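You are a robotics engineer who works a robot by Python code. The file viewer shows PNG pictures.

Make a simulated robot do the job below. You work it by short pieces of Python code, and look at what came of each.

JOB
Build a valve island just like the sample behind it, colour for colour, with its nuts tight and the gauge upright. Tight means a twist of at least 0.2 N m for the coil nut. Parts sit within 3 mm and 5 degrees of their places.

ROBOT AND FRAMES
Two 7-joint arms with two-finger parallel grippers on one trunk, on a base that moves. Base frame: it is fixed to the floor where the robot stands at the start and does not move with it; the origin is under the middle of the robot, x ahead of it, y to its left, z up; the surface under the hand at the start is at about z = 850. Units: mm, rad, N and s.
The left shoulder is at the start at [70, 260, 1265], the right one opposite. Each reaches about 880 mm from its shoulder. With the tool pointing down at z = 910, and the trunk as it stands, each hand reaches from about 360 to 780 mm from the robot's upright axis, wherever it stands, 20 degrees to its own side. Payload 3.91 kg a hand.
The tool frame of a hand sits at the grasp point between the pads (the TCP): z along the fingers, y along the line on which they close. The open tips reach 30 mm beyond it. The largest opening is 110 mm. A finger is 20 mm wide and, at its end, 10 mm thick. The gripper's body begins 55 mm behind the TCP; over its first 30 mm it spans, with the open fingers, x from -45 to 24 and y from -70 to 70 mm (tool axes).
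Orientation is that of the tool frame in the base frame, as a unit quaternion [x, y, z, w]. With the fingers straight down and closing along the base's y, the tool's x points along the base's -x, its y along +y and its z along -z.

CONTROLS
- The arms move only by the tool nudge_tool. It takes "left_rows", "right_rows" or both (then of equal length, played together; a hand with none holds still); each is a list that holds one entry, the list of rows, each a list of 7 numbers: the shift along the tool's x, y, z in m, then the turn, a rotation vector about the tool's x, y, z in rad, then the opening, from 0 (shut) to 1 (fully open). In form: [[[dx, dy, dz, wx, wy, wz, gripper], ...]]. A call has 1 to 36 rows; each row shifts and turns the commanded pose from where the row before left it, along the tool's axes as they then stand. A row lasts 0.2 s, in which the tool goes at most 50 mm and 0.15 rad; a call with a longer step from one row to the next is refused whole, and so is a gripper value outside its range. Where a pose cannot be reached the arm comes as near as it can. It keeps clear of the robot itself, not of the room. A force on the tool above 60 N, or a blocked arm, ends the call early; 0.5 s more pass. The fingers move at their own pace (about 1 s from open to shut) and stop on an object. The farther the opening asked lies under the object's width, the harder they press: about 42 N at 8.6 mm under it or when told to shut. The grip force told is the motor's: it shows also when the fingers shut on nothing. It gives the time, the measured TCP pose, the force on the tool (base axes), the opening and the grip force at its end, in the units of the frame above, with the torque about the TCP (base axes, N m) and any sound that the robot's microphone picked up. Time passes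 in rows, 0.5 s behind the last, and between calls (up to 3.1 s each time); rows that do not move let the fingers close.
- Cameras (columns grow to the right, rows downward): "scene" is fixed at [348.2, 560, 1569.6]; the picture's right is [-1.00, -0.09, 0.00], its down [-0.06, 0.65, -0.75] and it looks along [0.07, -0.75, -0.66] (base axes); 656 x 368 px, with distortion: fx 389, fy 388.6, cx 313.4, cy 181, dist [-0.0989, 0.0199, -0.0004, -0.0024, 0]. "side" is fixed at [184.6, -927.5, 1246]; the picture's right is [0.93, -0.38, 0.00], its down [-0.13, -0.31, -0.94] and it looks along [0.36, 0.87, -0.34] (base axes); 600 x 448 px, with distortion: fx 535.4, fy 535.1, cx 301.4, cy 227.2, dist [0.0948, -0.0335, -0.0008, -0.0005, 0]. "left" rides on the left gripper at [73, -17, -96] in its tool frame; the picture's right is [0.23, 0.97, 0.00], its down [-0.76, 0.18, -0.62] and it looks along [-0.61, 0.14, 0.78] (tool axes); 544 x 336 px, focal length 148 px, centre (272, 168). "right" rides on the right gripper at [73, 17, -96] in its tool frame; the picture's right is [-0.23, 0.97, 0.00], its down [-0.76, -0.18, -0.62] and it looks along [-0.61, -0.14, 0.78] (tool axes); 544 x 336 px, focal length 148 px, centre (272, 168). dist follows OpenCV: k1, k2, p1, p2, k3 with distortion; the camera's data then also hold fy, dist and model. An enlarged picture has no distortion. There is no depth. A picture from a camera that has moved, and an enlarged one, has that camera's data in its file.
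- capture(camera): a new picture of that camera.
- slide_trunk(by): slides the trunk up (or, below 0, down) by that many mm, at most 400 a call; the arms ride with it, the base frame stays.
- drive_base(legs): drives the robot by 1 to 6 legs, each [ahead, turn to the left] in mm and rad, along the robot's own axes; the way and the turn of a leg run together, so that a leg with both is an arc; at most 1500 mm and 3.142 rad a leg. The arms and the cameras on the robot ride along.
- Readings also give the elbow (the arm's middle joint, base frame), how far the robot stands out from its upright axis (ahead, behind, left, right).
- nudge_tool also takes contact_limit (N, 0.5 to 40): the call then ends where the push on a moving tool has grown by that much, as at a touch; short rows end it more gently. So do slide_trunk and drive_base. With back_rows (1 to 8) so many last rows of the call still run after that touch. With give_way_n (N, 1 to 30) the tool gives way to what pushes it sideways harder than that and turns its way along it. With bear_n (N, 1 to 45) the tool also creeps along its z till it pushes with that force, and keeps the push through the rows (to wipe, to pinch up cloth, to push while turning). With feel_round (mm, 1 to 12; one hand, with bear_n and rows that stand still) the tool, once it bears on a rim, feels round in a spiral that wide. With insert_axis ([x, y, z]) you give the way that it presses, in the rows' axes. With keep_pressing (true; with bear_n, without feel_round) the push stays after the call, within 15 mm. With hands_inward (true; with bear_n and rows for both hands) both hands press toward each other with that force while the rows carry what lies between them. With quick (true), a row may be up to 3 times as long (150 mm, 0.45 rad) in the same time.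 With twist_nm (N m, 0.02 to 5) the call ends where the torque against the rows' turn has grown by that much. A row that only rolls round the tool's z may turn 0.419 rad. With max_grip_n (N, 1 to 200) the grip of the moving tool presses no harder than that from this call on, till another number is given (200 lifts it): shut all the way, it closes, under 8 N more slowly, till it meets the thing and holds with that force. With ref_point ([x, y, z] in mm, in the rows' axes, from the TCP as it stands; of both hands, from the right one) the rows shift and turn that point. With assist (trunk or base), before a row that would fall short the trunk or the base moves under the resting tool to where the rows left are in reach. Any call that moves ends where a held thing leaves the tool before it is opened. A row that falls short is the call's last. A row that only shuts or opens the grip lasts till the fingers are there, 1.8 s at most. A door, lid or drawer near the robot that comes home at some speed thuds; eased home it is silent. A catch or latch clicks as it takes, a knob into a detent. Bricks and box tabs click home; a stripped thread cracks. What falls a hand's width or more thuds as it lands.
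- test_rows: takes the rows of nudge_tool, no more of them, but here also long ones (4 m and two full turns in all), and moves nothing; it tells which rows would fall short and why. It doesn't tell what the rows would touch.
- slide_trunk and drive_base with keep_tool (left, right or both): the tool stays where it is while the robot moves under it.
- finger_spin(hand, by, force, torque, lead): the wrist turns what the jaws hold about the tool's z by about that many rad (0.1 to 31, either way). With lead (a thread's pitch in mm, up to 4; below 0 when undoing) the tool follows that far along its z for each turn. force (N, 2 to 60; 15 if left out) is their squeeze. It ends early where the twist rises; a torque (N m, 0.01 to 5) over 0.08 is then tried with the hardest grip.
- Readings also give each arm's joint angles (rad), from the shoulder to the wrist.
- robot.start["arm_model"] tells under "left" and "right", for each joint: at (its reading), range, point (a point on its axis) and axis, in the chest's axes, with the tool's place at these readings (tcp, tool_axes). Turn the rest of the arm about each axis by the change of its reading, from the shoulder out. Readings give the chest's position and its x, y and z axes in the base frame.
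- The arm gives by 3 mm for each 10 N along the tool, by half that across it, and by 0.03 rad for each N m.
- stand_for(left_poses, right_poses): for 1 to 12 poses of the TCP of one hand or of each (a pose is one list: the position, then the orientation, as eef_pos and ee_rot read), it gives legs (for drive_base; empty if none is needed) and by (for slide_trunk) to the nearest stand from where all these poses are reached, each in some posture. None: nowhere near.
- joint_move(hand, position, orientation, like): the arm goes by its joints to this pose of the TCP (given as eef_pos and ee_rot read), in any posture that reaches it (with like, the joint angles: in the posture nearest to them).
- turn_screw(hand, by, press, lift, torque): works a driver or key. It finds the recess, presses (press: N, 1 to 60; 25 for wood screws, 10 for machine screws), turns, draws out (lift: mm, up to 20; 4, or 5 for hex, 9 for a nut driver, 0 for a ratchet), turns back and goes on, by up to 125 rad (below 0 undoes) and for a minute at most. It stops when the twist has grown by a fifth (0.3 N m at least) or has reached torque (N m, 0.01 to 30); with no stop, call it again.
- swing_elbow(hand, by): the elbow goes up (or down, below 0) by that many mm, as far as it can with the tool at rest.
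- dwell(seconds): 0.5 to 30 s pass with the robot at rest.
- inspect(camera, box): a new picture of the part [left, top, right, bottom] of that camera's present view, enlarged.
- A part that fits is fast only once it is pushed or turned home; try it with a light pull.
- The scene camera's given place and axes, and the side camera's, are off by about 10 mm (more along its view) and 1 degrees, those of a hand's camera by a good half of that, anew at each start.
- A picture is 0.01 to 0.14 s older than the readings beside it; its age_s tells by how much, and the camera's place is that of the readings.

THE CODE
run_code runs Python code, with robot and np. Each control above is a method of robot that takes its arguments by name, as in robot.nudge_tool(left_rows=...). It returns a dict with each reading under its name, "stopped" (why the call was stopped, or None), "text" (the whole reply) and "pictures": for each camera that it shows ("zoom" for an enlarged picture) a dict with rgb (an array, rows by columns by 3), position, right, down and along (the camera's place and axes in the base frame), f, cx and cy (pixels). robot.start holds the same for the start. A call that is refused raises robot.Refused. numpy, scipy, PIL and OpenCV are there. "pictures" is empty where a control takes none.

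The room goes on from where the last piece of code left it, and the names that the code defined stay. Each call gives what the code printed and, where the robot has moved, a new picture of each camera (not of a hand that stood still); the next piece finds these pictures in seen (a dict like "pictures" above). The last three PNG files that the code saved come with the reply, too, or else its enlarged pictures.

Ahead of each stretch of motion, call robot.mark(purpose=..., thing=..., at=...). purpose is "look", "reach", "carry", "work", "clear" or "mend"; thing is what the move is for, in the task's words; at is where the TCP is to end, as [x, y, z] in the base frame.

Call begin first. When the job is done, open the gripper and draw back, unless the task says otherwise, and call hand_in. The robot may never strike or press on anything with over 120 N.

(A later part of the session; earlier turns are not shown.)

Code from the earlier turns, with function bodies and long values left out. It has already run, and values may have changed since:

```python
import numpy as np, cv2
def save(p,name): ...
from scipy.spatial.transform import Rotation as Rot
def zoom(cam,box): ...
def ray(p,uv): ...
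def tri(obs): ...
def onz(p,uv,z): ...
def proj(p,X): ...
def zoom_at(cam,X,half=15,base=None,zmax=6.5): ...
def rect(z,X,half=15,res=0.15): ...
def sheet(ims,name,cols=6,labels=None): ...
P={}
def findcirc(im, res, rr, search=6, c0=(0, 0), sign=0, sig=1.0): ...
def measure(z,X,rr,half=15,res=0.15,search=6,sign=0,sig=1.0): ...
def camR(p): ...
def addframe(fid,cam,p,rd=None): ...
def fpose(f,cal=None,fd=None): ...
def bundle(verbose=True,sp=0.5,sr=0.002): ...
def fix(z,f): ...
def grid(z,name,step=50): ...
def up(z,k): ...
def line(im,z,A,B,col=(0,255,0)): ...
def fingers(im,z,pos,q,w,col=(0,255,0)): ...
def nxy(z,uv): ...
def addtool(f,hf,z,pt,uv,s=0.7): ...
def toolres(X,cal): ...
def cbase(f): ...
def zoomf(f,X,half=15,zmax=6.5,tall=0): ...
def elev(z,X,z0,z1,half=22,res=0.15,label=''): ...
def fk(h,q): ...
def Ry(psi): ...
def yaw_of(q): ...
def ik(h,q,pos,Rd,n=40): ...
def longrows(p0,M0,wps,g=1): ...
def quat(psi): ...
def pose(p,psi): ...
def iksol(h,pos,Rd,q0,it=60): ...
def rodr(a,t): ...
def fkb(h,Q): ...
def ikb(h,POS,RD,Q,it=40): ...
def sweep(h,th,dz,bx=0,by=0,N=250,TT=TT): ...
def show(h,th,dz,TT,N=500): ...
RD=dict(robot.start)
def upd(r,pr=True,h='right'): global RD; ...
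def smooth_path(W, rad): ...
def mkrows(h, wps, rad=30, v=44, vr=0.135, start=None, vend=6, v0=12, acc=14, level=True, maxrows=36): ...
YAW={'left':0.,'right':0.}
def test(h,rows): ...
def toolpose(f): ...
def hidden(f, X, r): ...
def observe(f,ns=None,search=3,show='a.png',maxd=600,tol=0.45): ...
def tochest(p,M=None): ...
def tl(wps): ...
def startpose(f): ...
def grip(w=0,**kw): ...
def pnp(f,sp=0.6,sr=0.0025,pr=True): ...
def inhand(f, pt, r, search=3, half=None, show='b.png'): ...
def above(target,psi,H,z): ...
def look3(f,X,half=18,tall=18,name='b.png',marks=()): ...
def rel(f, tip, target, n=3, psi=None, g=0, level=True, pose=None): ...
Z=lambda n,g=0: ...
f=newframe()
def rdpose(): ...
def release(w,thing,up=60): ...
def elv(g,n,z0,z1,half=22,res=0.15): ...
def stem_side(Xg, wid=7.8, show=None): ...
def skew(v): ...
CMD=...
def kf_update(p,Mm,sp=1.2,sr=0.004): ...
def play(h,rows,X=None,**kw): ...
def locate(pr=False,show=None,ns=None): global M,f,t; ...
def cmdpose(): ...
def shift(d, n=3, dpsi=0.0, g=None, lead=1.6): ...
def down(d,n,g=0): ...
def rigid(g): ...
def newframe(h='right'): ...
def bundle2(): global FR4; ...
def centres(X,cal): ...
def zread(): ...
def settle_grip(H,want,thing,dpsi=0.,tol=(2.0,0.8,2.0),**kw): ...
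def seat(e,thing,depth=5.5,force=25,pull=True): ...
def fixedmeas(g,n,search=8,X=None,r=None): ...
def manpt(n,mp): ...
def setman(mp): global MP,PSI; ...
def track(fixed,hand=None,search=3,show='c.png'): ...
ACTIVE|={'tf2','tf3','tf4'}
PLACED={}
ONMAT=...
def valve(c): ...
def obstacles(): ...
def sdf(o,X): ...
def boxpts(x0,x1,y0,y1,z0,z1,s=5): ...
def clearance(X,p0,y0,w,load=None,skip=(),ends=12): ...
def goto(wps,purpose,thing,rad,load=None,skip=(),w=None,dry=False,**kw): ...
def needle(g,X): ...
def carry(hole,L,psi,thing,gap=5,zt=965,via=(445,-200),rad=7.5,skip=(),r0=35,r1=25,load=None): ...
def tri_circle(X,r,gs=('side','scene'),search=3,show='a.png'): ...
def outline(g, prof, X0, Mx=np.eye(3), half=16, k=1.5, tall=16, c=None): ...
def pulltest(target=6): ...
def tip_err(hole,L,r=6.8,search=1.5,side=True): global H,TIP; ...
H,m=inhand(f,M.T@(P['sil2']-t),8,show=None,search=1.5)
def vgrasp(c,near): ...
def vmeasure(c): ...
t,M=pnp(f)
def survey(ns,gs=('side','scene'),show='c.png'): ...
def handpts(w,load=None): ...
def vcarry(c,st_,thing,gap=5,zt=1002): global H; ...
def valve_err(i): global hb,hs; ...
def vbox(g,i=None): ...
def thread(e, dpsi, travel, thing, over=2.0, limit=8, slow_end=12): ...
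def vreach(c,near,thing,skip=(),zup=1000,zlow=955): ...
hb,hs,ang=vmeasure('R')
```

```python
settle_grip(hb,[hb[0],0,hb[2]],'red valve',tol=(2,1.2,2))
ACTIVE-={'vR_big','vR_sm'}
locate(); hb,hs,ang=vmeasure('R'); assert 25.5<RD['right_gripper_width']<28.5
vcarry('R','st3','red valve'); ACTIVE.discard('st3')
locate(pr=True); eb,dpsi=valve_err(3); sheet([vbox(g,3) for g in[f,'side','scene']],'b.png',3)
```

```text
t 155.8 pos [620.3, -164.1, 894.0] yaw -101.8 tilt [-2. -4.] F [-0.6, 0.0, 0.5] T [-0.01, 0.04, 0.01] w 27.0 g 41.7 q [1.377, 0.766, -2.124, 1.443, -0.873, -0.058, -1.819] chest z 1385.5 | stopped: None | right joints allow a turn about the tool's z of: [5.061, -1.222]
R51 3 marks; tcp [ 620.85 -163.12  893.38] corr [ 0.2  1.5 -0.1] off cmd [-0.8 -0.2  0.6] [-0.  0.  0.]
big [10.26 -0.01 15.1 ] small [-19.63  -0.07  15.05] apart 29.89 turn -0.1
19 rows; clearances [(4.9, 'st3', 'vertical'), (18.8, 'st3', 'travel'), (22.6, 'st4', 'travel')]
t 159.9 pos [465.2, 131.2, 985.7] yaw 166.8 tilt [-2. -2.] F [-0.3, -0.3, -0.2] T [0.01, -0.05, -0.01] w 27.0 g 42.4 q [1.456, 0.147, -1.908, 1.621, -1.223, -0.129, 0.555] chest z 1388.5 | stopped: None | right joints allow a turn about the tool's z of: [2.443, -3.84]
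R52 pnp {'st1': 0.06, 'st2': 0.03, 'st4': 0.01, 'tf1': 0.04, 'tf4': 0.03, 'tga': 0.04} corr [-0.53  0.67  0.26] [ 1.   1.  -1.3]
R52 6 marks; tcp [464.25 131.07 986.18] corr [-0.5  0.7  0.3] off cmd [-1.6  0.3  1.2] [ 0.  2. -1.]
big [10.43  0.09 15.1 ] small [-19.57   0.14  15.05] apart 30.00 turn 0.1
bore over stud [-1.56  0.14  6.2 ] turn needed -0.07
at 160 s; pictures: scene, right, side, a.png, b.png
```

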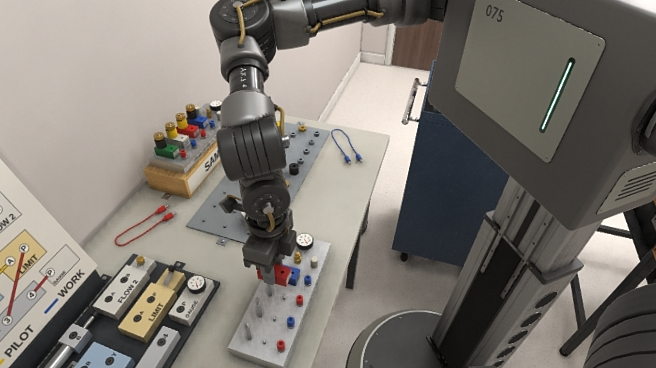

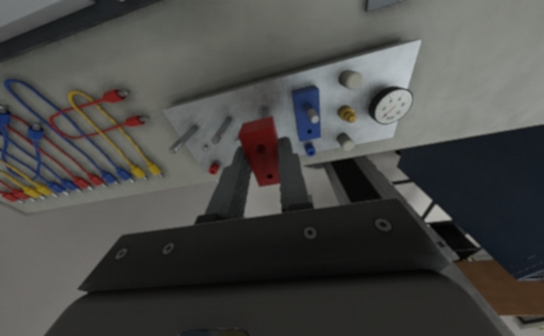

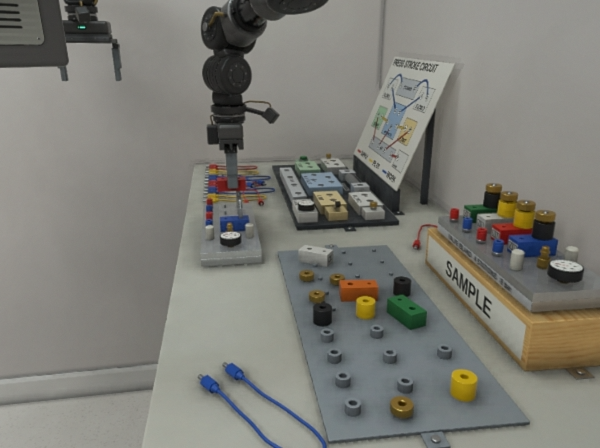

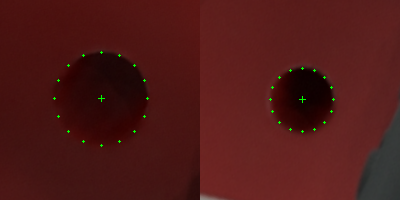

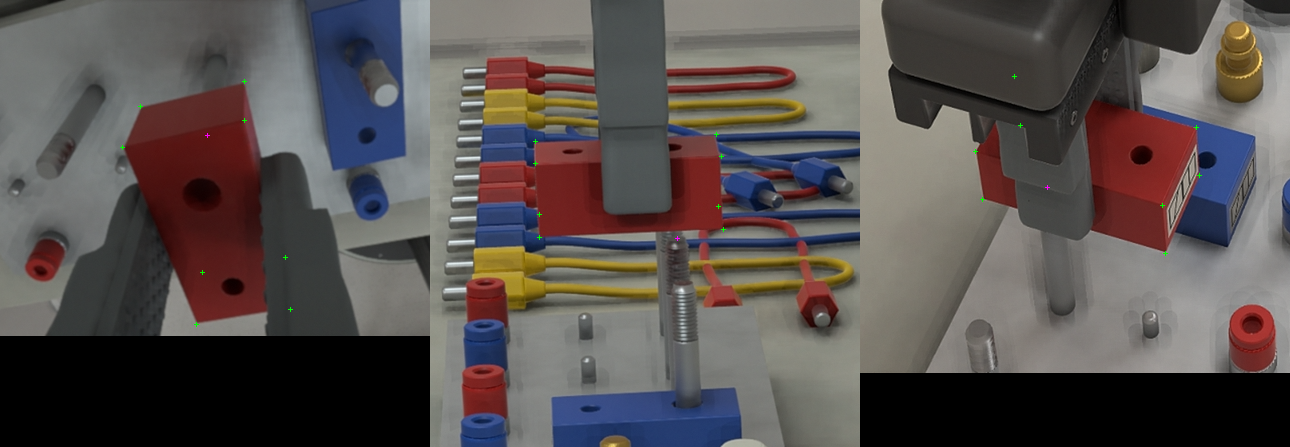

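```python
left=thread(eb,0,63.5,'red valve')
locate(pr=True); gap=(t+M@(hb+[0,0,24]))[2]-P['f4'][2]; print('bottom over manifold',gap); sheet([vbox(g,3) for g in[f,'side','scene']],'c.png',3)
assert abs(gap)<1.0
PLACED['valve3']=('st3',('b',)); ACTIVE.add('st3')
release(36,'red valve')
vreach('W',312,'white valve')
locate(pr=True); hb,hs,ang=vmeasure('W'); save(zoom('right',[215,80,335,190]),'b.png')
```

```text
t 162.2 pos [466.3, 130.9, 960.3] yaw 166.7 tilt [-4. -2.] F [-0.8, 0.1, -0.7] T [0.01, 0.02, 0.02] w 27.0 g 42.0 q [1.41, 0.14, -1.929, 1.564, -1.19, -0.154, 0.506] chest z 1388.4 | stopped: stopped in row 9 (right hand): the force on the tool changed by as much as was asked; the commanded pose now lies on the row's line, as far along as the tool got | right joints allow a turn about the tool's z of: [2.618, -3.665] stopped in row 9 (right hand): the force on the tool changed by as much as was asked; the commanded pose now lies on the row's line, as far along as the tool got
left to the seat about 44.3
R53 pnp {'st1': 0.0, 'st2': 0.03, 'st4': 0.07, 'tf4': 0.07, 'tga': 0.02} corr [-0.29  0.25 -0.1 ] [1.3 1.  0.1]
R53 5 marks; tcp [466.47 131.07 960.87] corr [-0.3  0.2 -0.1] off cmd [-0.8  0.4  0.1] [-0.  4. -1.]
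bottom over manifold 44.396511188607406
Traceback (most recent call last):
  File "code74", line 4, in <module>
    assert abs(gap)<1.0
           ^^^^^^^^^^^^
AssertionError
at 162 s; pictures: scene, right, side, c.png
```

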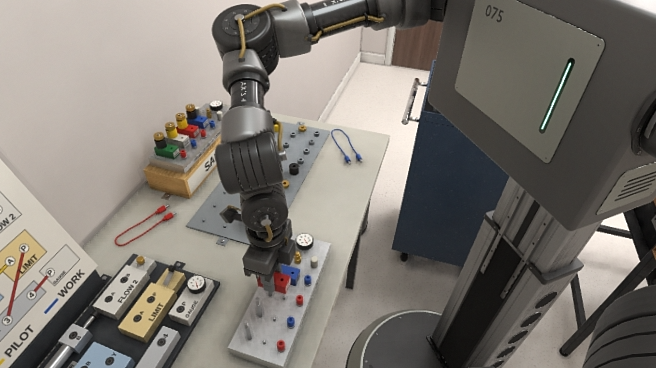

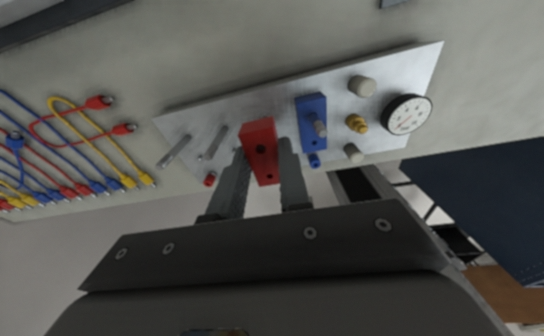

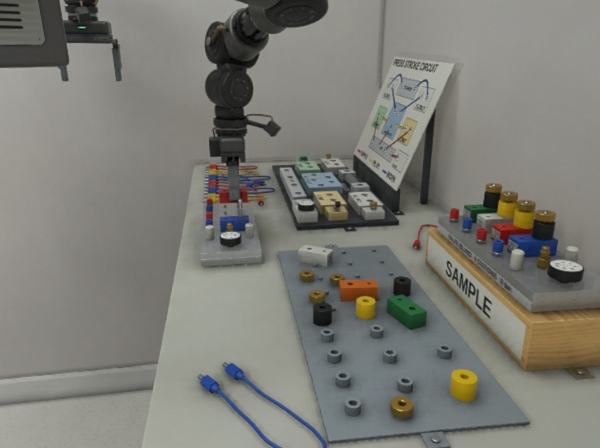

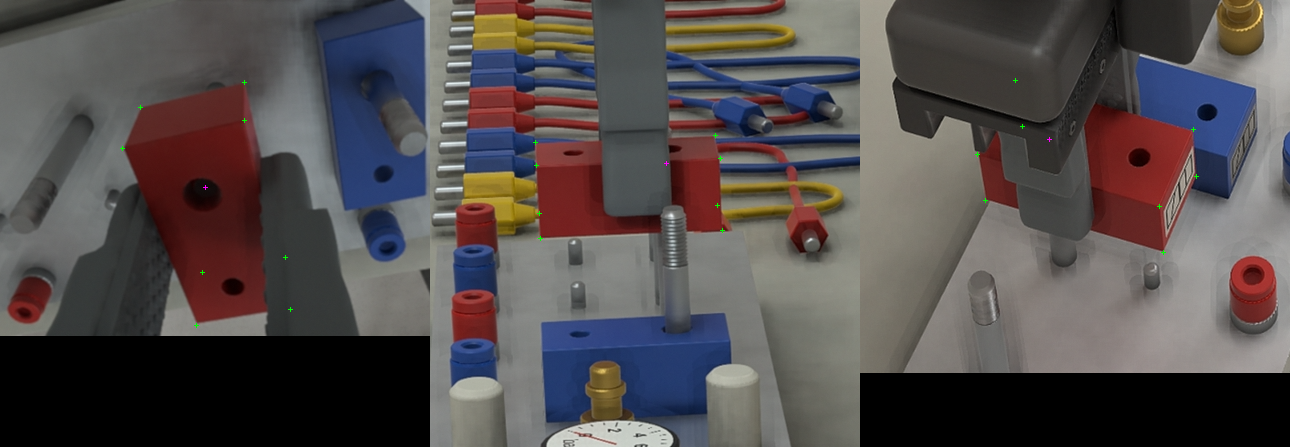

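```python
eb=t+M@(hb+[0,0,24])-P['st3']; print(eb, 'top',t+M@hb-P['st3'])
def go_on(e,travel,thing,over=2.0,limit=10):
    steps=[1.0,2.5]; mid=travel-3.5-10
    if mid>0: k=int(np.ceil(mid/5)); steps+=[mid/k]*k
    rest=travel+over-sum(steps); k=int(np.ceil(rest/2.5)); steps+=[rest/k]*k
    rows=[]
    for k,s in enumerate(steps):
        v=CMD['R'].T@np.array([-e[0]*(k==0),-e[1]*(k==0),-s])/1000; rows.append([float(v[0]),float(v[1]),float(v[2]),0,0,0,0])
    z0=zread(); robot.mark(purpose='carry',thing=thing,at=[float(v) for v in t-[e[0],e[1],travel]])
    play('right',rows,contact_limit=limit); left=travel-(z0-zread()); print('left about',round(left,1)); return left
go_on(eb,gap,'red valve')
locate(pr=True); gap=(t+M@(hb+[0,0,24]))[2]-P['f4'][2]; print('bottom over manifold',gap,t+M@(hb+[0,0,24])-P['st3']); sheet([vbox(g,3) for g in[f,'side','scene']],'c.png',3)
```

```text
[  0.59   0.14 -19.12] top [0.68 0.14 4.88]
t 165.3 pos [465.7, 129.7, 916.1] yaw 166.7 tilt [ 0. -0.] F [-0.7, -1.3, 2.1] T [0.01, 0.0, 0.0] w 27.0 g 42.1 q [1.33, 0.119, -1.967, 1.461, -1.124, -0.192, 0.429] chest z 1388.6 | stopped: None | right joints allow a turn about the tool's z of: [2.618, -3.665]
left about 0.2
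R54 pnp {'st1': 0.09, 'st2': 0.03, 'st4': 0.04, 'tf1': 0.06, 'tf4': 0.08, 'tga': 0.04} corr [-0.46  0.2   0.67] [1.1 0.6 0.3]
R54 6 marks; tcp [465.56 130.58 916.51] corr [-0.5  0.2  0.7] off cmd [-1.1  0.   2.1] [-0.  1. -0.]
bottom over manifold 0.0636181409463461 [ -0.21  -0.34 -63.45]
at 165 s; pictures: scene, right, side, c.png
```

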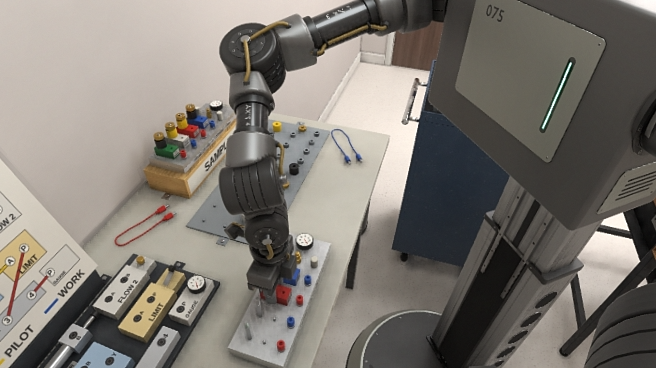

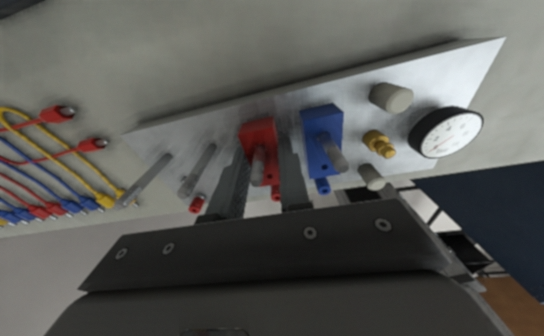

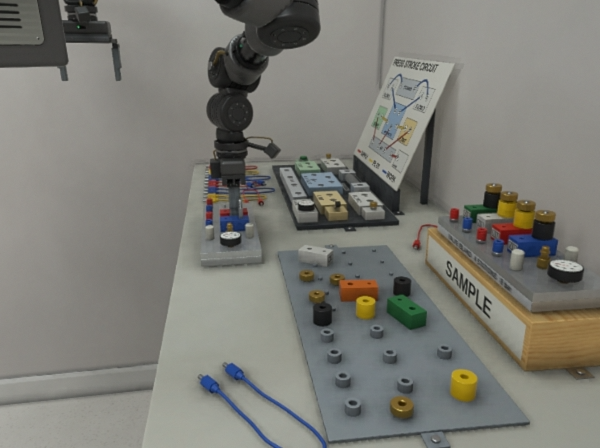

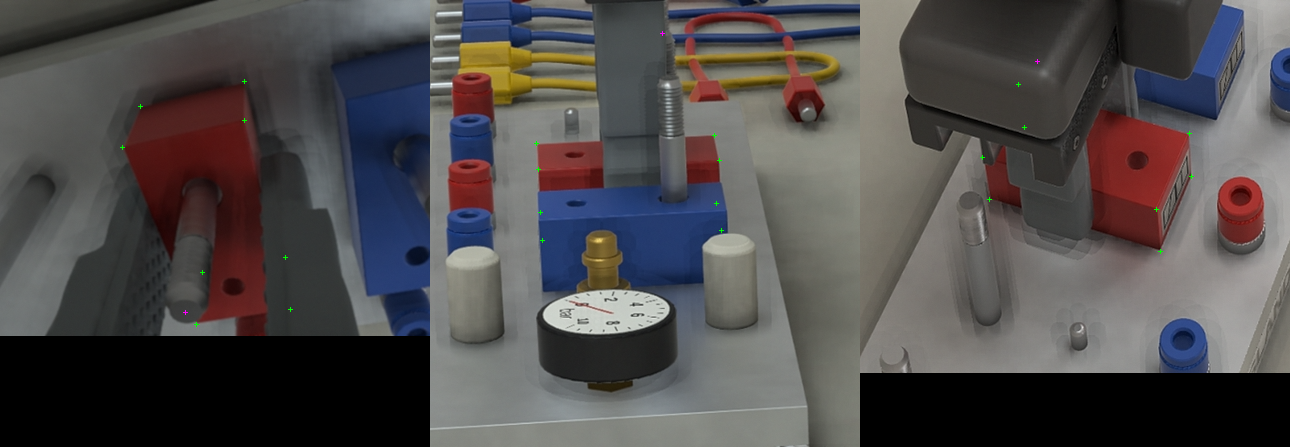

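```python
PLACED['valve3']=('st3',('b',)); ACTIVE.add('st3')
release(36,'red valve')
vreach('W',312,'white valve',zlow=965)
locate(pr=True); hb,hs,ang=vmeasure('W'); save(zoom('right',[215,80,335,190]),'b.png')
```

```text
t 166.2 pos [465.1, 130.4, 915.3] yaw 166.7 tilt [ 0. -0.] F [-0.4, 0.5, 0.7] T [0.0, 0.04, 0.03] w 36.0 g 0.0 q [1.328, 0.12, -1.967, 1.463, -1.122, -0.195, 0.428] chest z 1388.5 | stopped: None | right joints allow a turn about the tool's z of: [2.618, -3.665]
27 rows; clearances [(5.9, 'valve3', 'vertical'), (6.0, 'vW', 'vertical'), (6.0, 'valve4', 'vertical'), (10.2, 'st2', 'vertical'), (10.3, 'st4', 'vertical'), (10.4, 'manifold', 'vertical'), (15.3, 'st3', 'vertical')]
t 172.0 pos [556.2, -83.2, 894.4] yaw -47.9 tilt [ 1. -3.] F [0.3, 1.0, 0.7] T [0.01, 0.02, -0.02] w 41.9 g 0.0 q [1.377, 0.616, -2.159, 1.62, -0.878, -0.19, -2.471] chest z 1390.9 | stopped: None | right joints allow a turn about the tool's z of: [5.76, -0.698]
R55 pnp {'vW_big': 0.1, 'vW_sm': 0.08} corr [-0.85  0.72 -0.6 ] [0.2 0.2 0.7]
R55 2 marks; tcp [555.27 -82.89 893.08] corr [-0.8  0.7 -0.6] off cmd [-0.9 -0.9  0.6] [-3.  1. -1.]
big [10.01  1.4  14.76] small [-19.94   1.29  14.81] apart 29.95 turn -0.2
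at 172 s; pictures: scene, right, side, a.png, b.png
```

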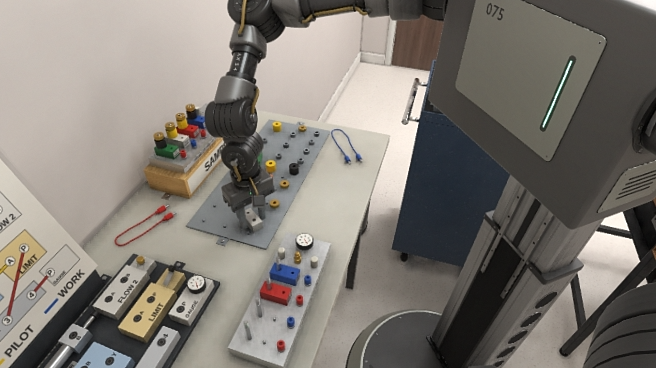

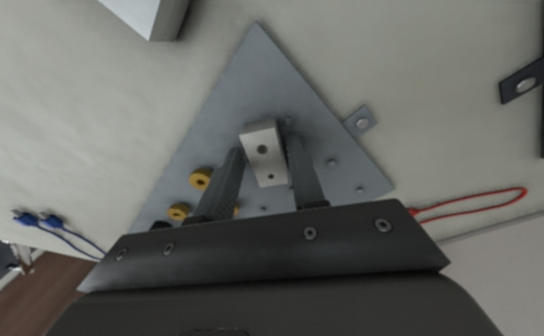

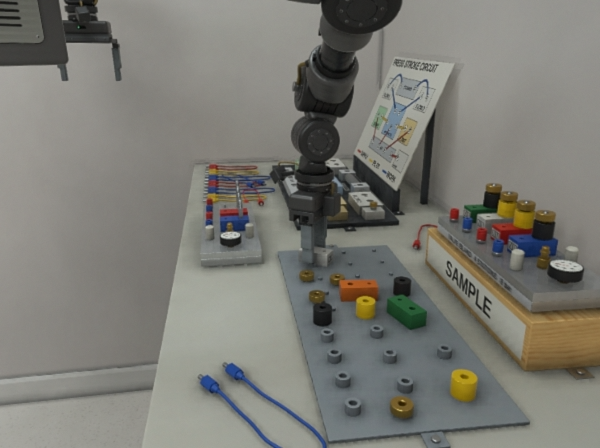

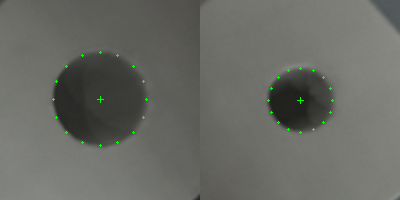

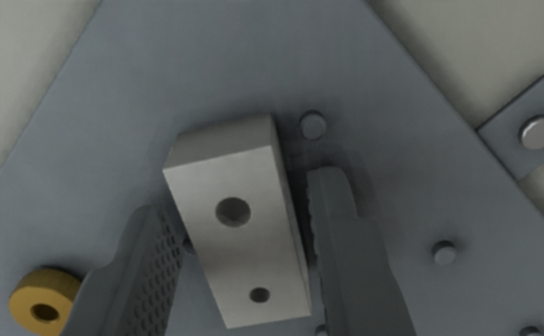

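```python
settle_grip(hb,[hb[0],0,hb[2]],'white valve',tol=(2,1.2,2))
ACTIVE-={'vW_big','vW_sm'}
locate(); hb,hs,ang=vmeasure((hb*[1,0,1],hs*[1,0,1])); print(t+M@hb-P['vW_big']); assert 25.5<RD['right_gripper_width']<28.5
vcarry('W','st2','white valve'); ACTIVE.discard('st2')
locate(pr=True); eb,dpsi=valve_err(2); sheet([vbox(g,2) for g in[f,'side','scene']],'b.png',3)
```

```text
t 173.2 pos [556.7, -81.5, 894.4] yaw -47.9 tilt [ 2. -1.] F [-0.2, 0.2, -0.6] T [-0.01, -0.08, -0.02] w 26.9 g 41.7 q [1.377, 0.613, -2.159, 1.614, -0.878, -0.188, -2.471] chest z 1391.0 | stopped: None | right joints allow a turn about the tool's z of: [5.76, -0.698]
R56 1 marks; tcp [556.2  -81.22 893.07] corr [-0.7  0.4 -0.4] off cmd [-1.  -0.1  0.3] [-1. -1. -3.]
big [ 9.36  0.07 14.76] small [-20.61   0.15  14.82] apart 29.97 turn 0.1
[ 0.49  0.33 -0.  ]
25 rows; clearances [(4.8, 'st2', 'vertical'), (20.1, 'st2', 'travel'), (23.0, 'st3', 'travel'), (24.1, 'st4', 'travel')]
t 178.6 pos [476.7, 179.4, 983.6] yaw 166.6 tilt [-2.  2.] F [-0.2, -0.8, 0.0] T [-0.02, 0.01, 0.02] w 26.9 g 41.9 q [1.468, 0.033, -1.902, 1.414, -1.22, -0.051, 0.475] chest z 1382.6 | stopped: None | right joints allow a turn about the tool's z of: [2.618, -3.84]
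R57 pnp {'st1': 0.02, 'st3': 0.07, 'st4': 0.05, 'tf3': 0.1, 'tf4': 0.04, 'tga': 0.04} corr [-0.07 -0.06  0.27] [0.7 1.3 0.7]
R57 6 marks; tcp [476.93 179.21 985.01] corr [-0.1 -0.1  0.3] off cmd [-1.3 -0.   0.4] [3. 3. 2.]
big [ 9.36  0.17 14.76] small [-20.67   0.29  14.81] apart 30.04 turn 0.2
bore over stud [-1.43  0.01  5.38] turn needed -0.27
at 179 s; pictures: scene, right, side, a.png, b.png
```

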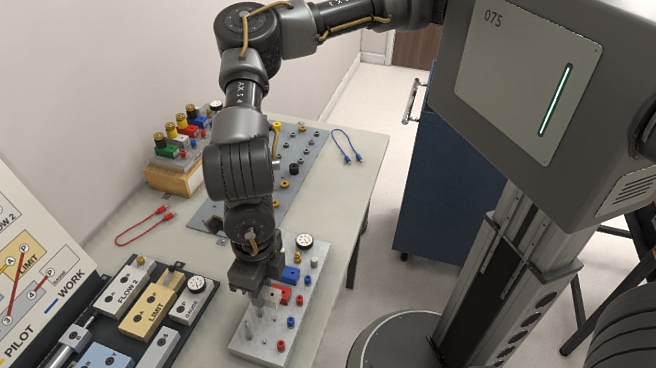

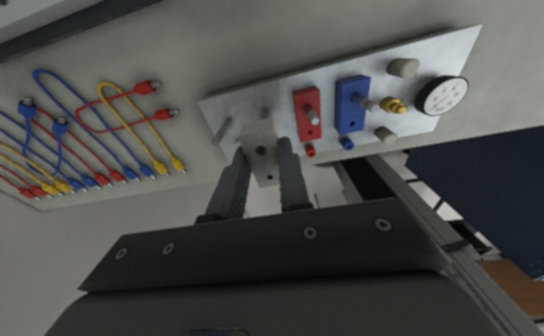

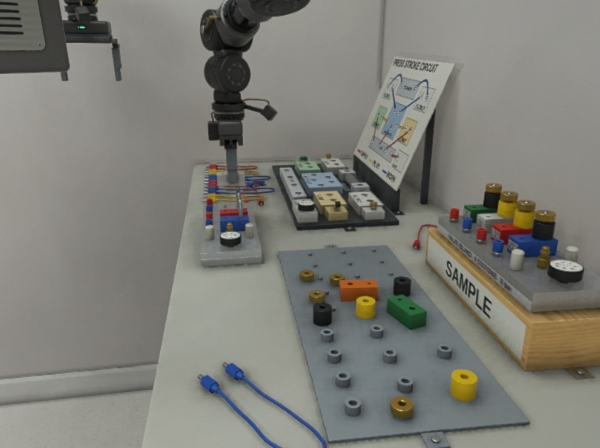

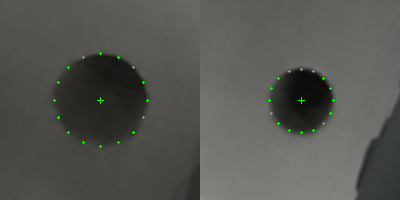

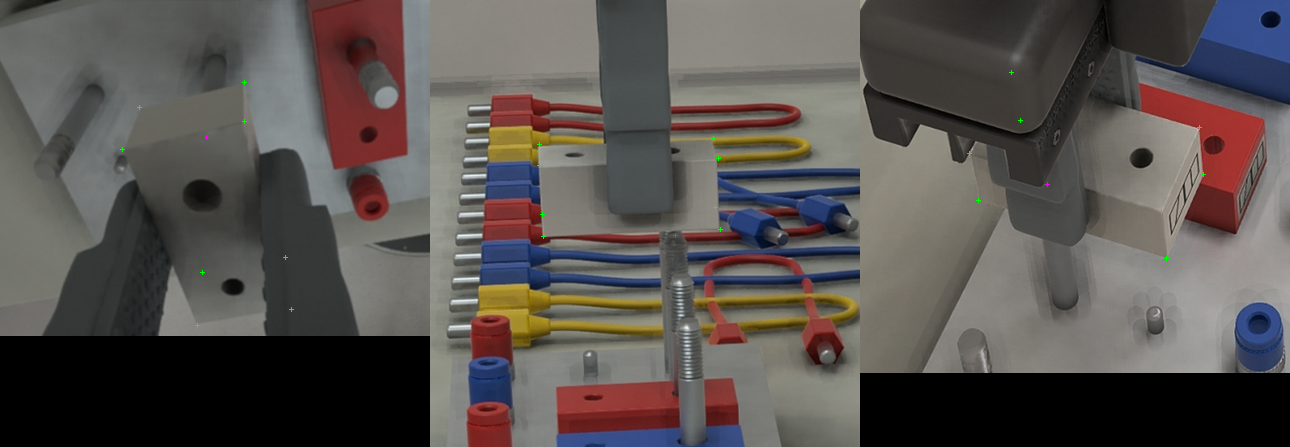

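```python
CMD['p']=CMD['p']+[-0.8,0.1,0.4]; CMD['C'][:3,:3]+=np.eye(3)*0.2
left=thread(eb*[0.8,0.8,1],0,63.5,'white valve',limit=10)
locate(pr=True); gap=(t+M@(hb+[0,0,24]))[2]-P['f4'][2]; eb=t+M@(hb+[0,0,24])-P['st2']; print('bottom over manifold',gap,eb); sheet([vbox(g,2) for g in[f,'side','scene']],'c.png',3)
```

```text
t 182.8 pos [476.9, 178.6, 916.8] yaw 166.7 tilt [-2.  2.] F [-0.6, -0.5, 3.0] T [-0.06, 0.02, 0.01] w 26.9 g 42.1 q [1.346, -0.003, -1.969, 1.253, -1.124, -0.094, 0.365] chest z 1382.6 | stopped: None | right joints allow a turn about the tool's z of: [2.793, -3.665]
left to the seat about 2.1
R58 pnp {'st1': 0.03, 'st3': 0.05, 'st4': 0.03, 'tf3': 0.09, 'tf4': 0.07} corr [0.18 0.29 0.38] [0.7 0.7 0.1]
R58 5 marks; tcp [478.24 178.96 916.46] corr [0.2 0.3 0.4] off cmd [-0.2 -0.4  2.2] [3. 2. 4.]
bottom over manifold 0.3342030463567198 [ -0.09  -0.25 -63.16]
at 183 s; pictures: scene, right, side, c.png
```

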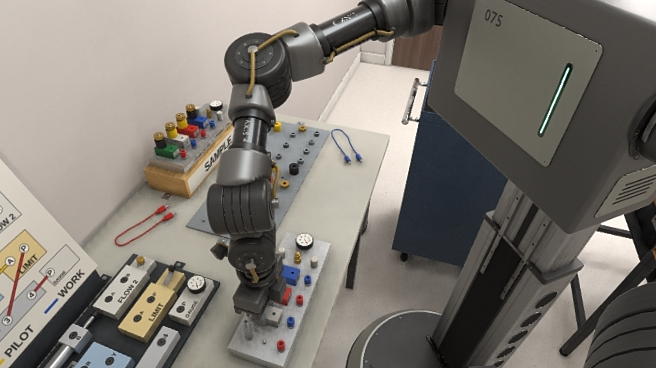

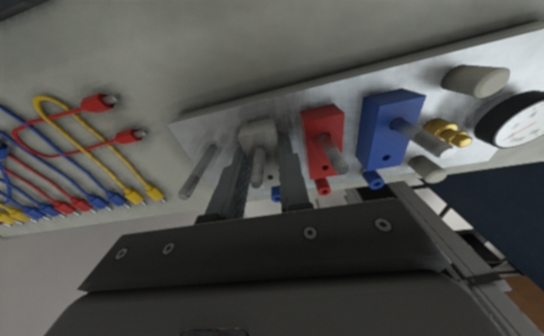

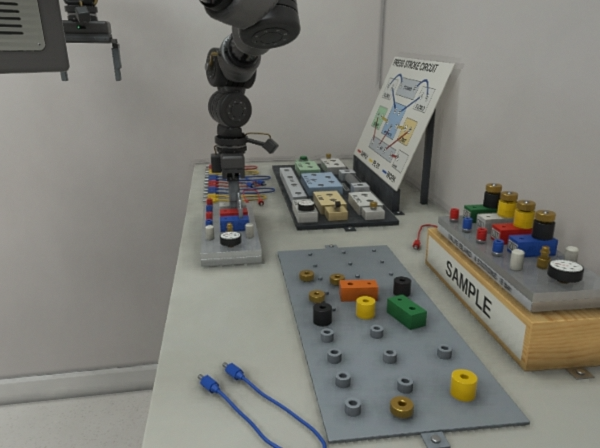

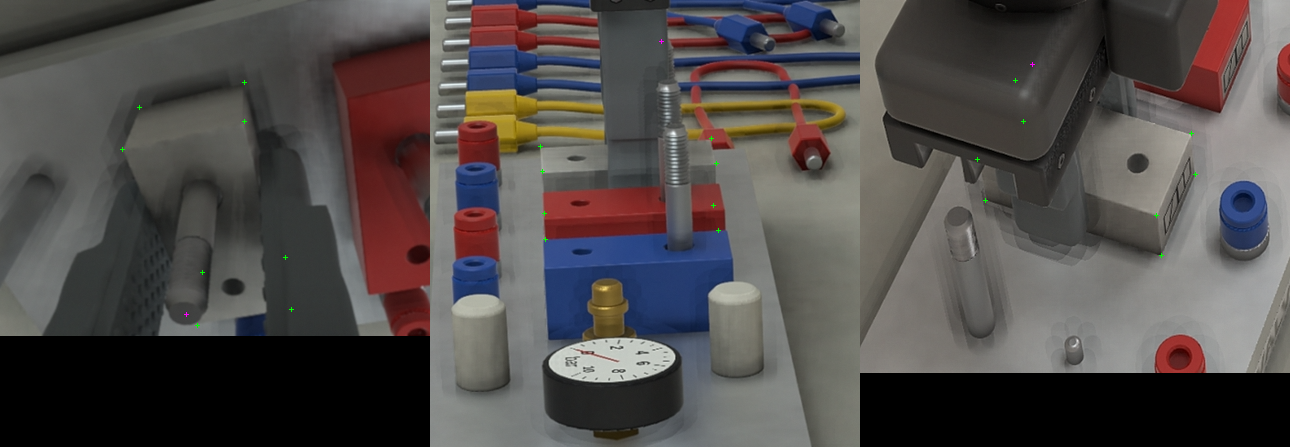

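```python
PLACED['valve2']=('st2',('b',)); ACTIVE.add('st2')
release(36,'white valve')
vreach('G',94,'green valve',zlow=960)
locate(pr=True); hb,hs,ang=vmeasure('G'); save(zoom('right',[215,80,335,190]),'b.png')
```

```text
t 183.6 pos [477.9, 179.1, 914.9] yaw 166.7 tilt [-2.  2.] F [-1.0, -0.4, 0.3] T [0.0, -0.01, -0.01] w 35.9 g 0.1 q [1.344, -0.005, -1.97, 1.25, -1.122, -0.094, 0.361] chest z 1382.5 | stopped: None | right joints allow a turn about the tool's z of: [2.793, -3.665]
20 rows; clearances [(5.8, 'valve2', 'vertical'), (6.0, 'vG', 'vertical'), (6.1, 'valve3', 'vertical'), (10.2, 'st1', 'vertical'), (10.3, 'manifold', 'vertical'), (10.3, 'st3', 'vertical'), (14.3, 'st2', 'vertical')]
t 188.0 pos [596.4, -333.2, 893.4] yaw 94.5 tilt [1. 1.] F [0.2, 0.8, -0.6] T [0.0, -0.03, -0.02] w 42.1 g 0.1 q [1.295, 1.141, -2.054, 1.496, -0.829, -0.061, 0.703] chest z 1383.0 | stopped: None | right joints allow a turn about the tool's z of: [2.443, -3.84]
R59 pnp {'vG_big': 0.03, 'vG_sm': 0.04} corr [-0.2   0.13  0.07] [-0.   0.   0.3]
R59 2 marks; tcp [ 596.84 -333.18  893.24] corr [-0.2  0.1  0.1] off cmd [ 1.1 -1.3  0.7] [ 2. -1.  8.]
big [ 8.63  1.1  14.95] small [-21.32   0.83  14.99] apart 29.95 turn -0.5
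at 188 s; pictures: scene, right, side, a.png, b.png
```

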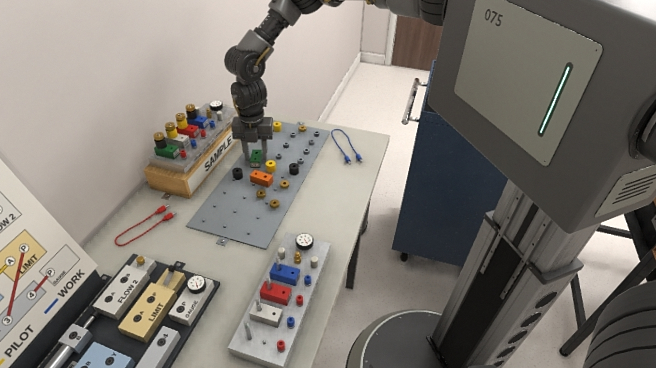

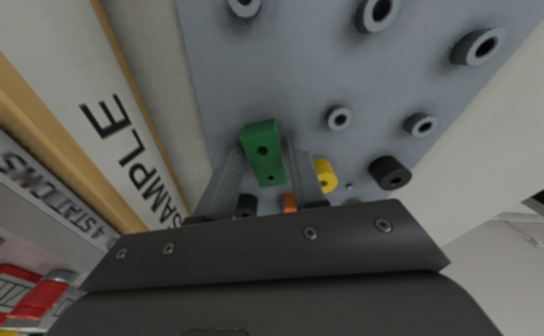

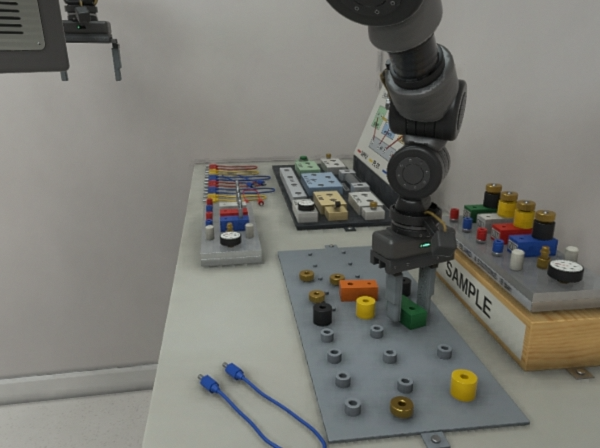

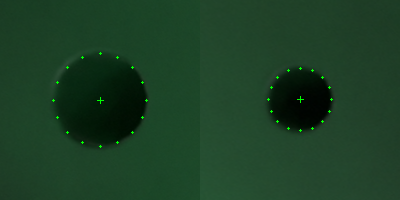

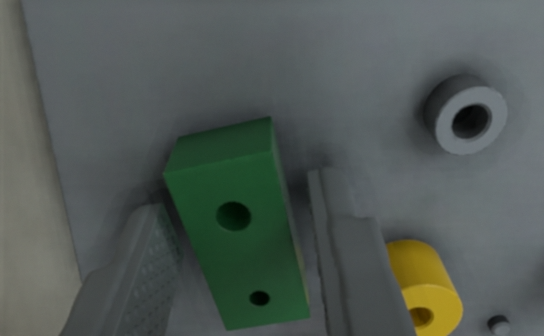

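```python
settle_grip(hb,[hb[0],0,hb[2]],'green valve',tol=(2,1.3,2))
ACTIVE-={'vG_big','vG_sm'}
locate(); hb,hs,ang=vmeasure((hb*[1,0,1],hs*[1,0,1])); print(t+M@hb-P['vG_big']); assert 25.5<RD['right_gripper_width']<28.5
vcarry('G','st1','green valve'); ACTIVE.discard('st1')
locate(pr=True); eb,dpsi=valve_err(1); sheet([vbox(g,1) for g in[f,'side','scene']],'b.png',3)
```

```text
t 188.8 pos [596.2, -333.9, 893.0] yaw 93.8 tilt [1. 1.] F [-0.5, 0.8, 0.4] T [0.0, 0.01, 0.01] w 26.9 g 42.1 q [1.293, 1.143, -2.053, 1.497, -0.829, -0.063, 0.71] chest z 1383.0 | stopped: None | right joints allow a turn about the tool's z of: [2.443, -3.84]
R60 1 marks; tcp [ 596.13 -332.87  893.16] corr [-0.3 -0.1 -0. ] off cmd [ 0.1 -0.8  0.4] [ 2. -2. -2.]
big [ 8.71  0.16 14.95] small [-21.34   0.13  14.99] apart 30.05 turn -0.0
[ 0.17  0.29 -0.08]
20 rows; clearances [(4.9, 'st1', 'vertical'), (14.7, 'sample', 'vertical'), (19.3, 'st1', 'travel'), (19.5, 'ycoil1', 'vertical'), (22.5, 'st2', 'travel'), (23.1, 'st3', 'travel')]
t 193.3 pos [490.5, 227.3, 984.2] yaw 166.6 tilt [-2.  4.] F [0.1, -0.1, -0.9] T [-0.01, -0.01, 0.0] w 26.9 g 42.2 q [1.497, -0.115, -1.986, 1.162, -1.166, 0.093, 0.396] chest z 1379.3 | stopped: None | right joints allow a turn about the tool's z of: [2.793, -3.665]
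R61 pnp {'st2': 0.08, 'st3': 0.08, 'st4': 0.1, 'tf2': 0.06, 'tf3': 0.12, 'tf4': 0.16, 'tga': 0.03} corr [-0.39  0.12  0.43] [-0.4  0.8 -0.6]
R61 7 marks; tcp [490.42 227.43 984.67] corr [-0.4  0.1  0.4] off cmd [-0.1 -0.5 -0.1] [ 3.  2. -3.]
big [ 8.62  0.08 14.95] small [-21.37   0.13  14.99] apart 29.99 turn 0.1
bore over stud [-0.28 -0.3   4.85] turn needed 0.04
at 193 s; pictures: scene, right, side, a.png, b.png
```

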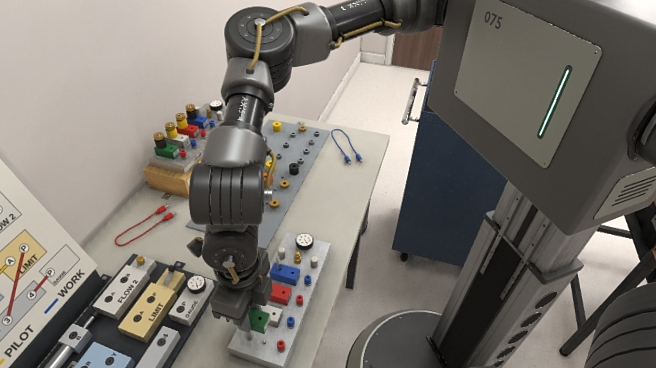

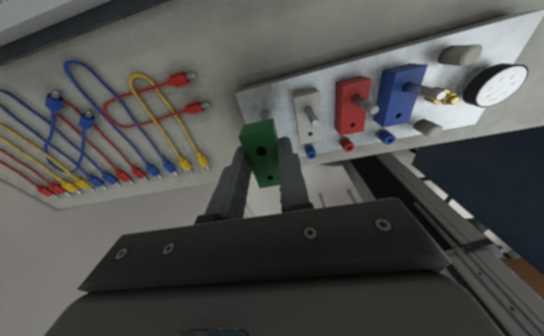

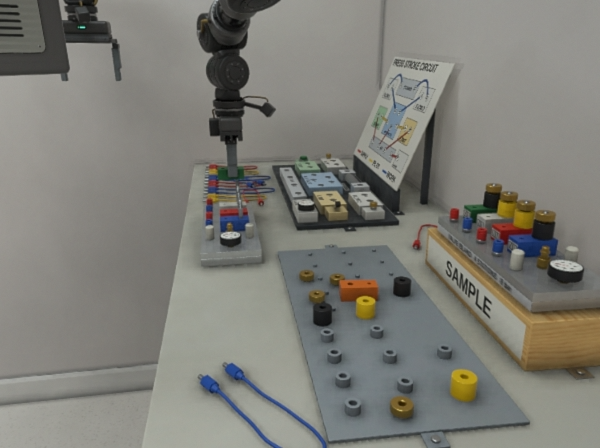

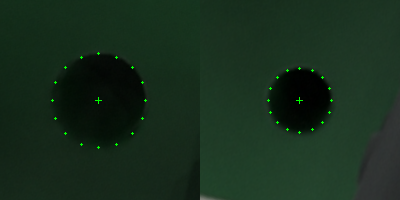

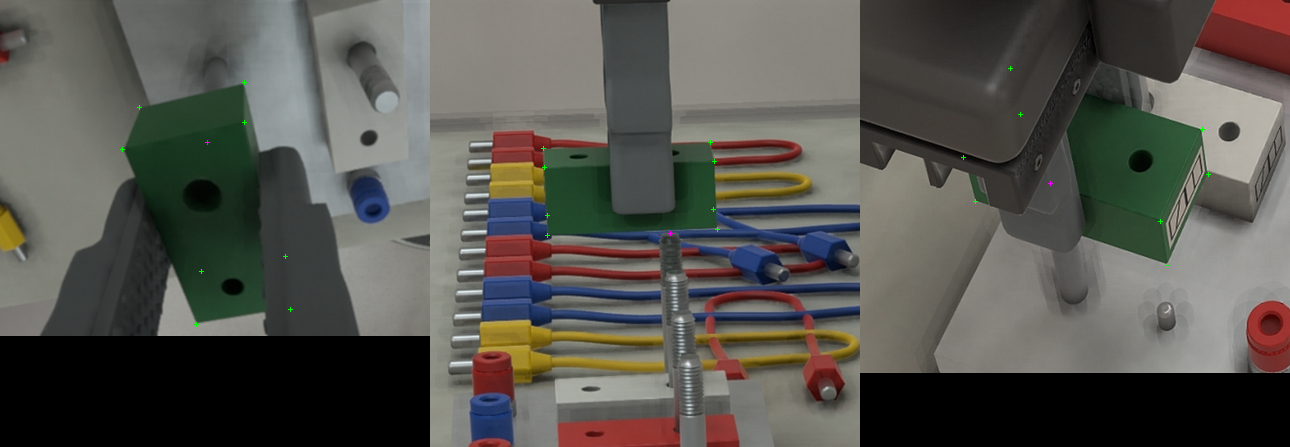

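```python
left=thread(eb*[0.6,0.8,1],0,63.5,'green valve',limit=10)
locate(pr=True); gap=(t+M@(hb+[0,0,24]))[2]-P['f4'][2]; eb=t+M@(hb+[0,0,24])-P['st1']; print('bottom over manifold',gap,eb); sheet([vbox(g,1) for g in[f,'side','scene']],'c.png',3)
assert abs(gap)<1.0
PLACED['valve1']=('st1',('b',)); ACTIVE.add('st1')
def bestpsi(n,z,w,pref,span=(100,200)):
    O={k:v for k,v in obstacles().items() if k!=n}; B=handpts(w); out=[]
    for psi in range(span[0],span[1]+1,5):
        W=B@Ry(psi).T+[P[n][0],P[n][1],z]; d=min(sdf(o,W).min() for o in O.values()); out.append((min(d,14)-0.02*abs(psi-pref),psi,round(d,1)))
    return max(out)[1:]
def creach(n,thing,z=892.5,w=42,zup=1000,wrel=36,pref=150):
    psi,d=bestpsi(n,z,w,pref); print('yaw',psi,'room',d)
    p,_=cmdpose(); g=P[n]; y0=YAW['right']
    goto([(p[0],p[1],zup,y0,wrel),((p[0]+g[0])/2,(p[1]+g[1])/2,zup,(y0+psi)/2,w),(g[0],g[1],955,psi,w),(g[0],g[1],z,psi,w)],'reach',thing,[0,20,200,35,0],w=w-2)
release(36,'green valve')
creach('kcoil1','black coil')
locate(pr=True); H,m=inhand(f,M.T@(P['kcoil1']-t),14,show='b.png'); print(H,m['Y']-P['kcoil1'],m['r'])
```

```text
t 197.7 pos [490.7, 227.7, 916.0] yaw 166.6 tilt [-2.  4.] F [0.0, 0.4, 1.4] T [-0.05, 0.03, 0.0] w 26.9 g 42.1 q [1.367, -0.168, -2.061, 0.983, -1.079, 0.075, 0.305] chest z 1379.3 | stopped: None | right joints allow a turn about the tool's z of: [3.142, -3.665]
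left to the seat about 0.1
R62 pnp {'st2': 0.01, 'st3': 0.04, 'tf2': 0.06, 'tf3': 0.07} corr [-0.21  0.5   0.19] [-0.7  0.3 -0.8]
R62 4 marks; tcp [490.45 227.66 916.33] corr [-0.2  0.5  0.2] off cmd [-0.3 -0.4  1.9] [ 3.  1. -2.]
bottom over manifold 0.02710768071426628 [ -0.22  -0.05 -63.49]
t 198.5 pos [490.7, 228.1, 915.8] yaw 166.6 tilt [-2.  2.] F [0.3, -0.5, -0.7] T [0.0, -0.04, -0.04] w 35.7 g 0.0 q [1.367, -0.169, -2.063, 0.979, -1.079, 0.077, 0.304] chest z 1379.3 | stopped: None | right joints allow a turn about the tool's z of: [3.142, -3.665]
yaw 140 room 13.2
20 rows; clearances [(5.7, 'valve1', 'vertical'), (6.1, 'kcoil1', 'vertical'), (6.4, 'valve2', 'vertical'), (10.7, 'manifold', 'vertical'), (10.8, 'st2', 'vertical'), (13.2, 'sample_f', 'vertical'), (14.8, 'st1', 'vertical')]
t 202.9 pos [634.3, -256.7, 892.9] yaw 140.1 tilt [ 2. -1.] F [-0.5, 0.9, -0.5] T [0.02, 0.02, 0.01] w 41.8 g 0.1 q [1.346, 0.941, -2.087, 1.391, -0.862, -0.017, 0.028] chest z 1381.0 | stopped: None | right joints allow a turn about the tool's z of: [3.142, -3.142]
R63 pnp {'kcoil1': 0.04, 'ycoil1': 0.01} corr [-0.04  0.72  0.46] [ 0.1  0.2 -0.2]
R63 2 marks; tcp [ 634.95 -255.79  892.76] corr [-0.   0.7  0.5] off cmd [ 0.3 -0.1  0.3] [ 0. -2.  2.]
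[-0.26  0.12 14.66] [ 0.03 -0.07  0.  ] 13.924871062778324
at 203 s; pictures: scene, right, side, c.png, b.png
```

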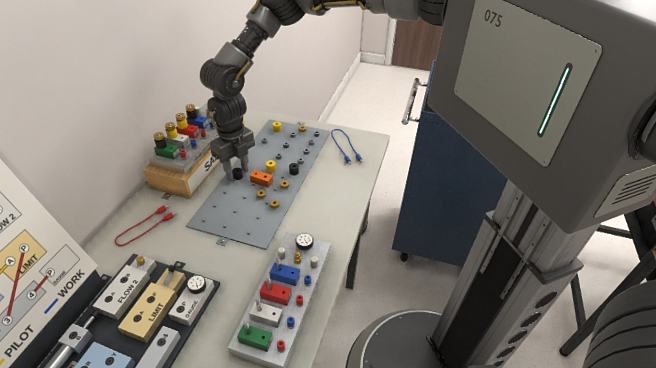

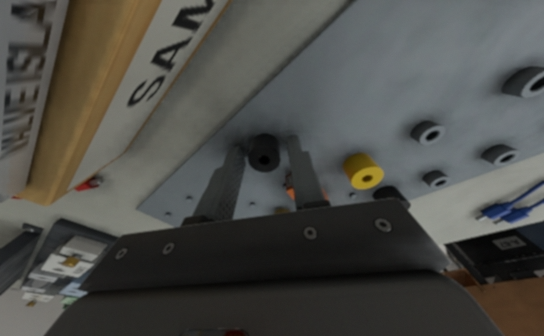

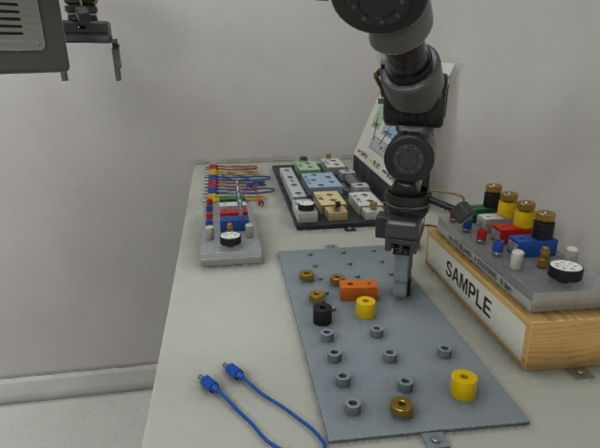

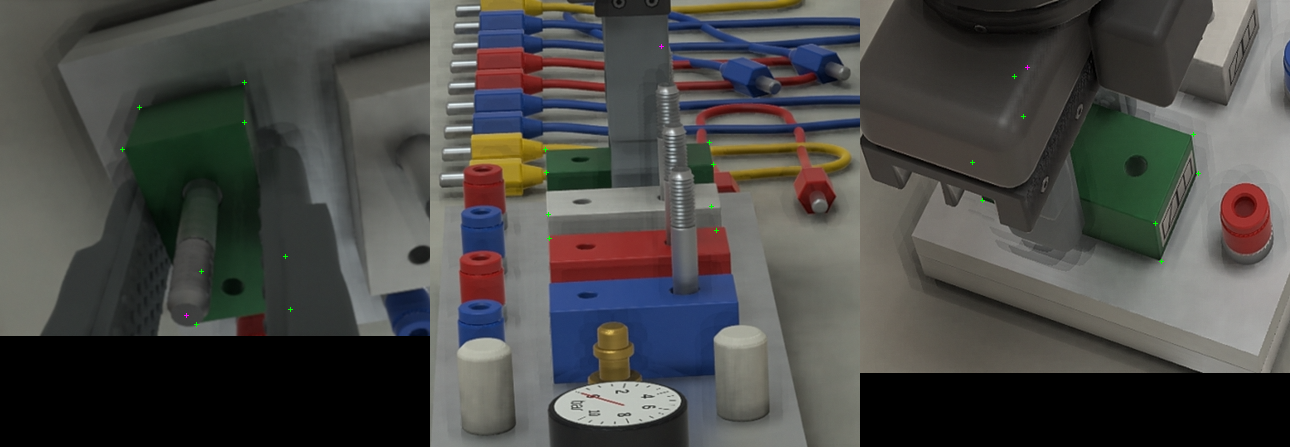

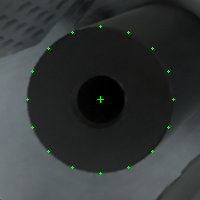

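```python
def ccarry(n,st_,thing,L=24,rad=14,gap=5,zt=1002,psi=None):
    ACTIVE.discard(n); ONMAT.pop(n,None); psi=psi or PSI
    p,_=cmdpose(); y0=YAW['right']
    tg=above(P[st_],psi,H,P[st_][2]+gap+H[2]+L)
    W=[(p[0],p[1],zt-15,y0,0),((p[0]+tg[0])/2,(p[1]+tg[1])/2,zt+3,(y0+psi)/2,0),(tg[0],tg[1],zt,psi,0),tg+(psi,0)]
    ACTIVE.discard(st_)
    return goto(W,'carry',thing,[0,60,200,14,0],load=(H[0]-rad*.85,H[0]+rad*.85,-rad*.85,rad*.85,H[2],H[2]+L))
def round_err(st_,L=24,r=14):
    global H
    H,m=inhand(f,H,r,show='a.png',search=1.5); e=t+M@(H+[0,0,L])-P[st_]; print('H',H,round(m['r'],2),'bore over stud',e); return e
COIL=[(0,14),(24,14),(24,4.6)]
def cgrip(n,thing,r=14,wr=(25.5,28.5)):
    global H
    settle_grip(H,[H[0],0,H[2]],thing,tol=(2.5,1.3,2)); ACTIVE.discard(n)
    locate(); h=M.T@(P[n]-t); H,m=inhand(f,[h[0],0,h[2]],r,show=None,search=2); print(H,m['Y']-P[n],m['r']); assert wr[0]<RD['right_gripper_width']<wr[1]
cgrip('kcoil1','black coil')
ccarry('kcoil1','st1','black coil')
locate(pr=True); e=round_err('st1'); sheet([outline(g,COIL,P['st1']+e,k=1.5,half=20) for g in[f,'side','scene']],'b.png',3)
```

```text
t 203.4 pos [634.2, -256.6, 893.0] yaw 140.1 tilt [ 2. -1.] F [-1.2, -0.8, 1.1] T [0.03, -0.01, -0.02] w 26.8 g 41.9 q [1.346, 0.939, -2.086, 1.391, -0.862, -0.017, 0.028] chest z 1381.0 | stopped: None | right joints allow a turn about the tool's z of: [3.142, -3.142]
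R64 1 marks; tcp [ 634.76 -255.65  892.71] corr [-0.1  0.7  0.3] off cmd [0.  0.  0.2] [-0. -2.  1.]
[ 0.04  0.14 14.61] [ 0.04 -0.14  0.  ] 13.889404886712859
19 rows; clearances [(4.9, 'st1', 'vertical'), (15.7, 'sample_f', 'vertical'), (17.3, 'sample', 'vertical'), (18.9, 'st1', 'travel'), (23.3, 'st2', 'travel')]
t 207.6 pos [500.1, 226.3, 984.9] yaw 166.7 tilt [-2. -2.] F [-0.2, 0.4, -0.2] T [0.05, 0.0, 0.03] w 26.8 g 42.0 q [1.503, -0.113, -1.984, 1.133, -1.175, 0.108, 0.365] chest z 1377.1 | stopped: None | right joints allow a turn about the tool's z of: [2.793, -3.665]
R65 pnp {'st2': 0.1, 'st3': 0.09, 'st4': 0.08, 'tf2': 0.07, 'tf3': 0.1, 'tf4': 0.11, 'tga': 0.02} corr [-0.57  0.04  0.42] [-0.7  1.  -1. ]
R65 7 marks; tcp [499.52 225.86 984.91] corr [-0.6  0.   0.4] off cmd [ 0.5 -0.   0.4] [-2.  3.  0.]
H [-0.01  0.12 14.61] 13.9 bore over stud [ 0.4  -0.08  5.44]
at 208 s; pictures: scene, right, side, a.png, b.png
```

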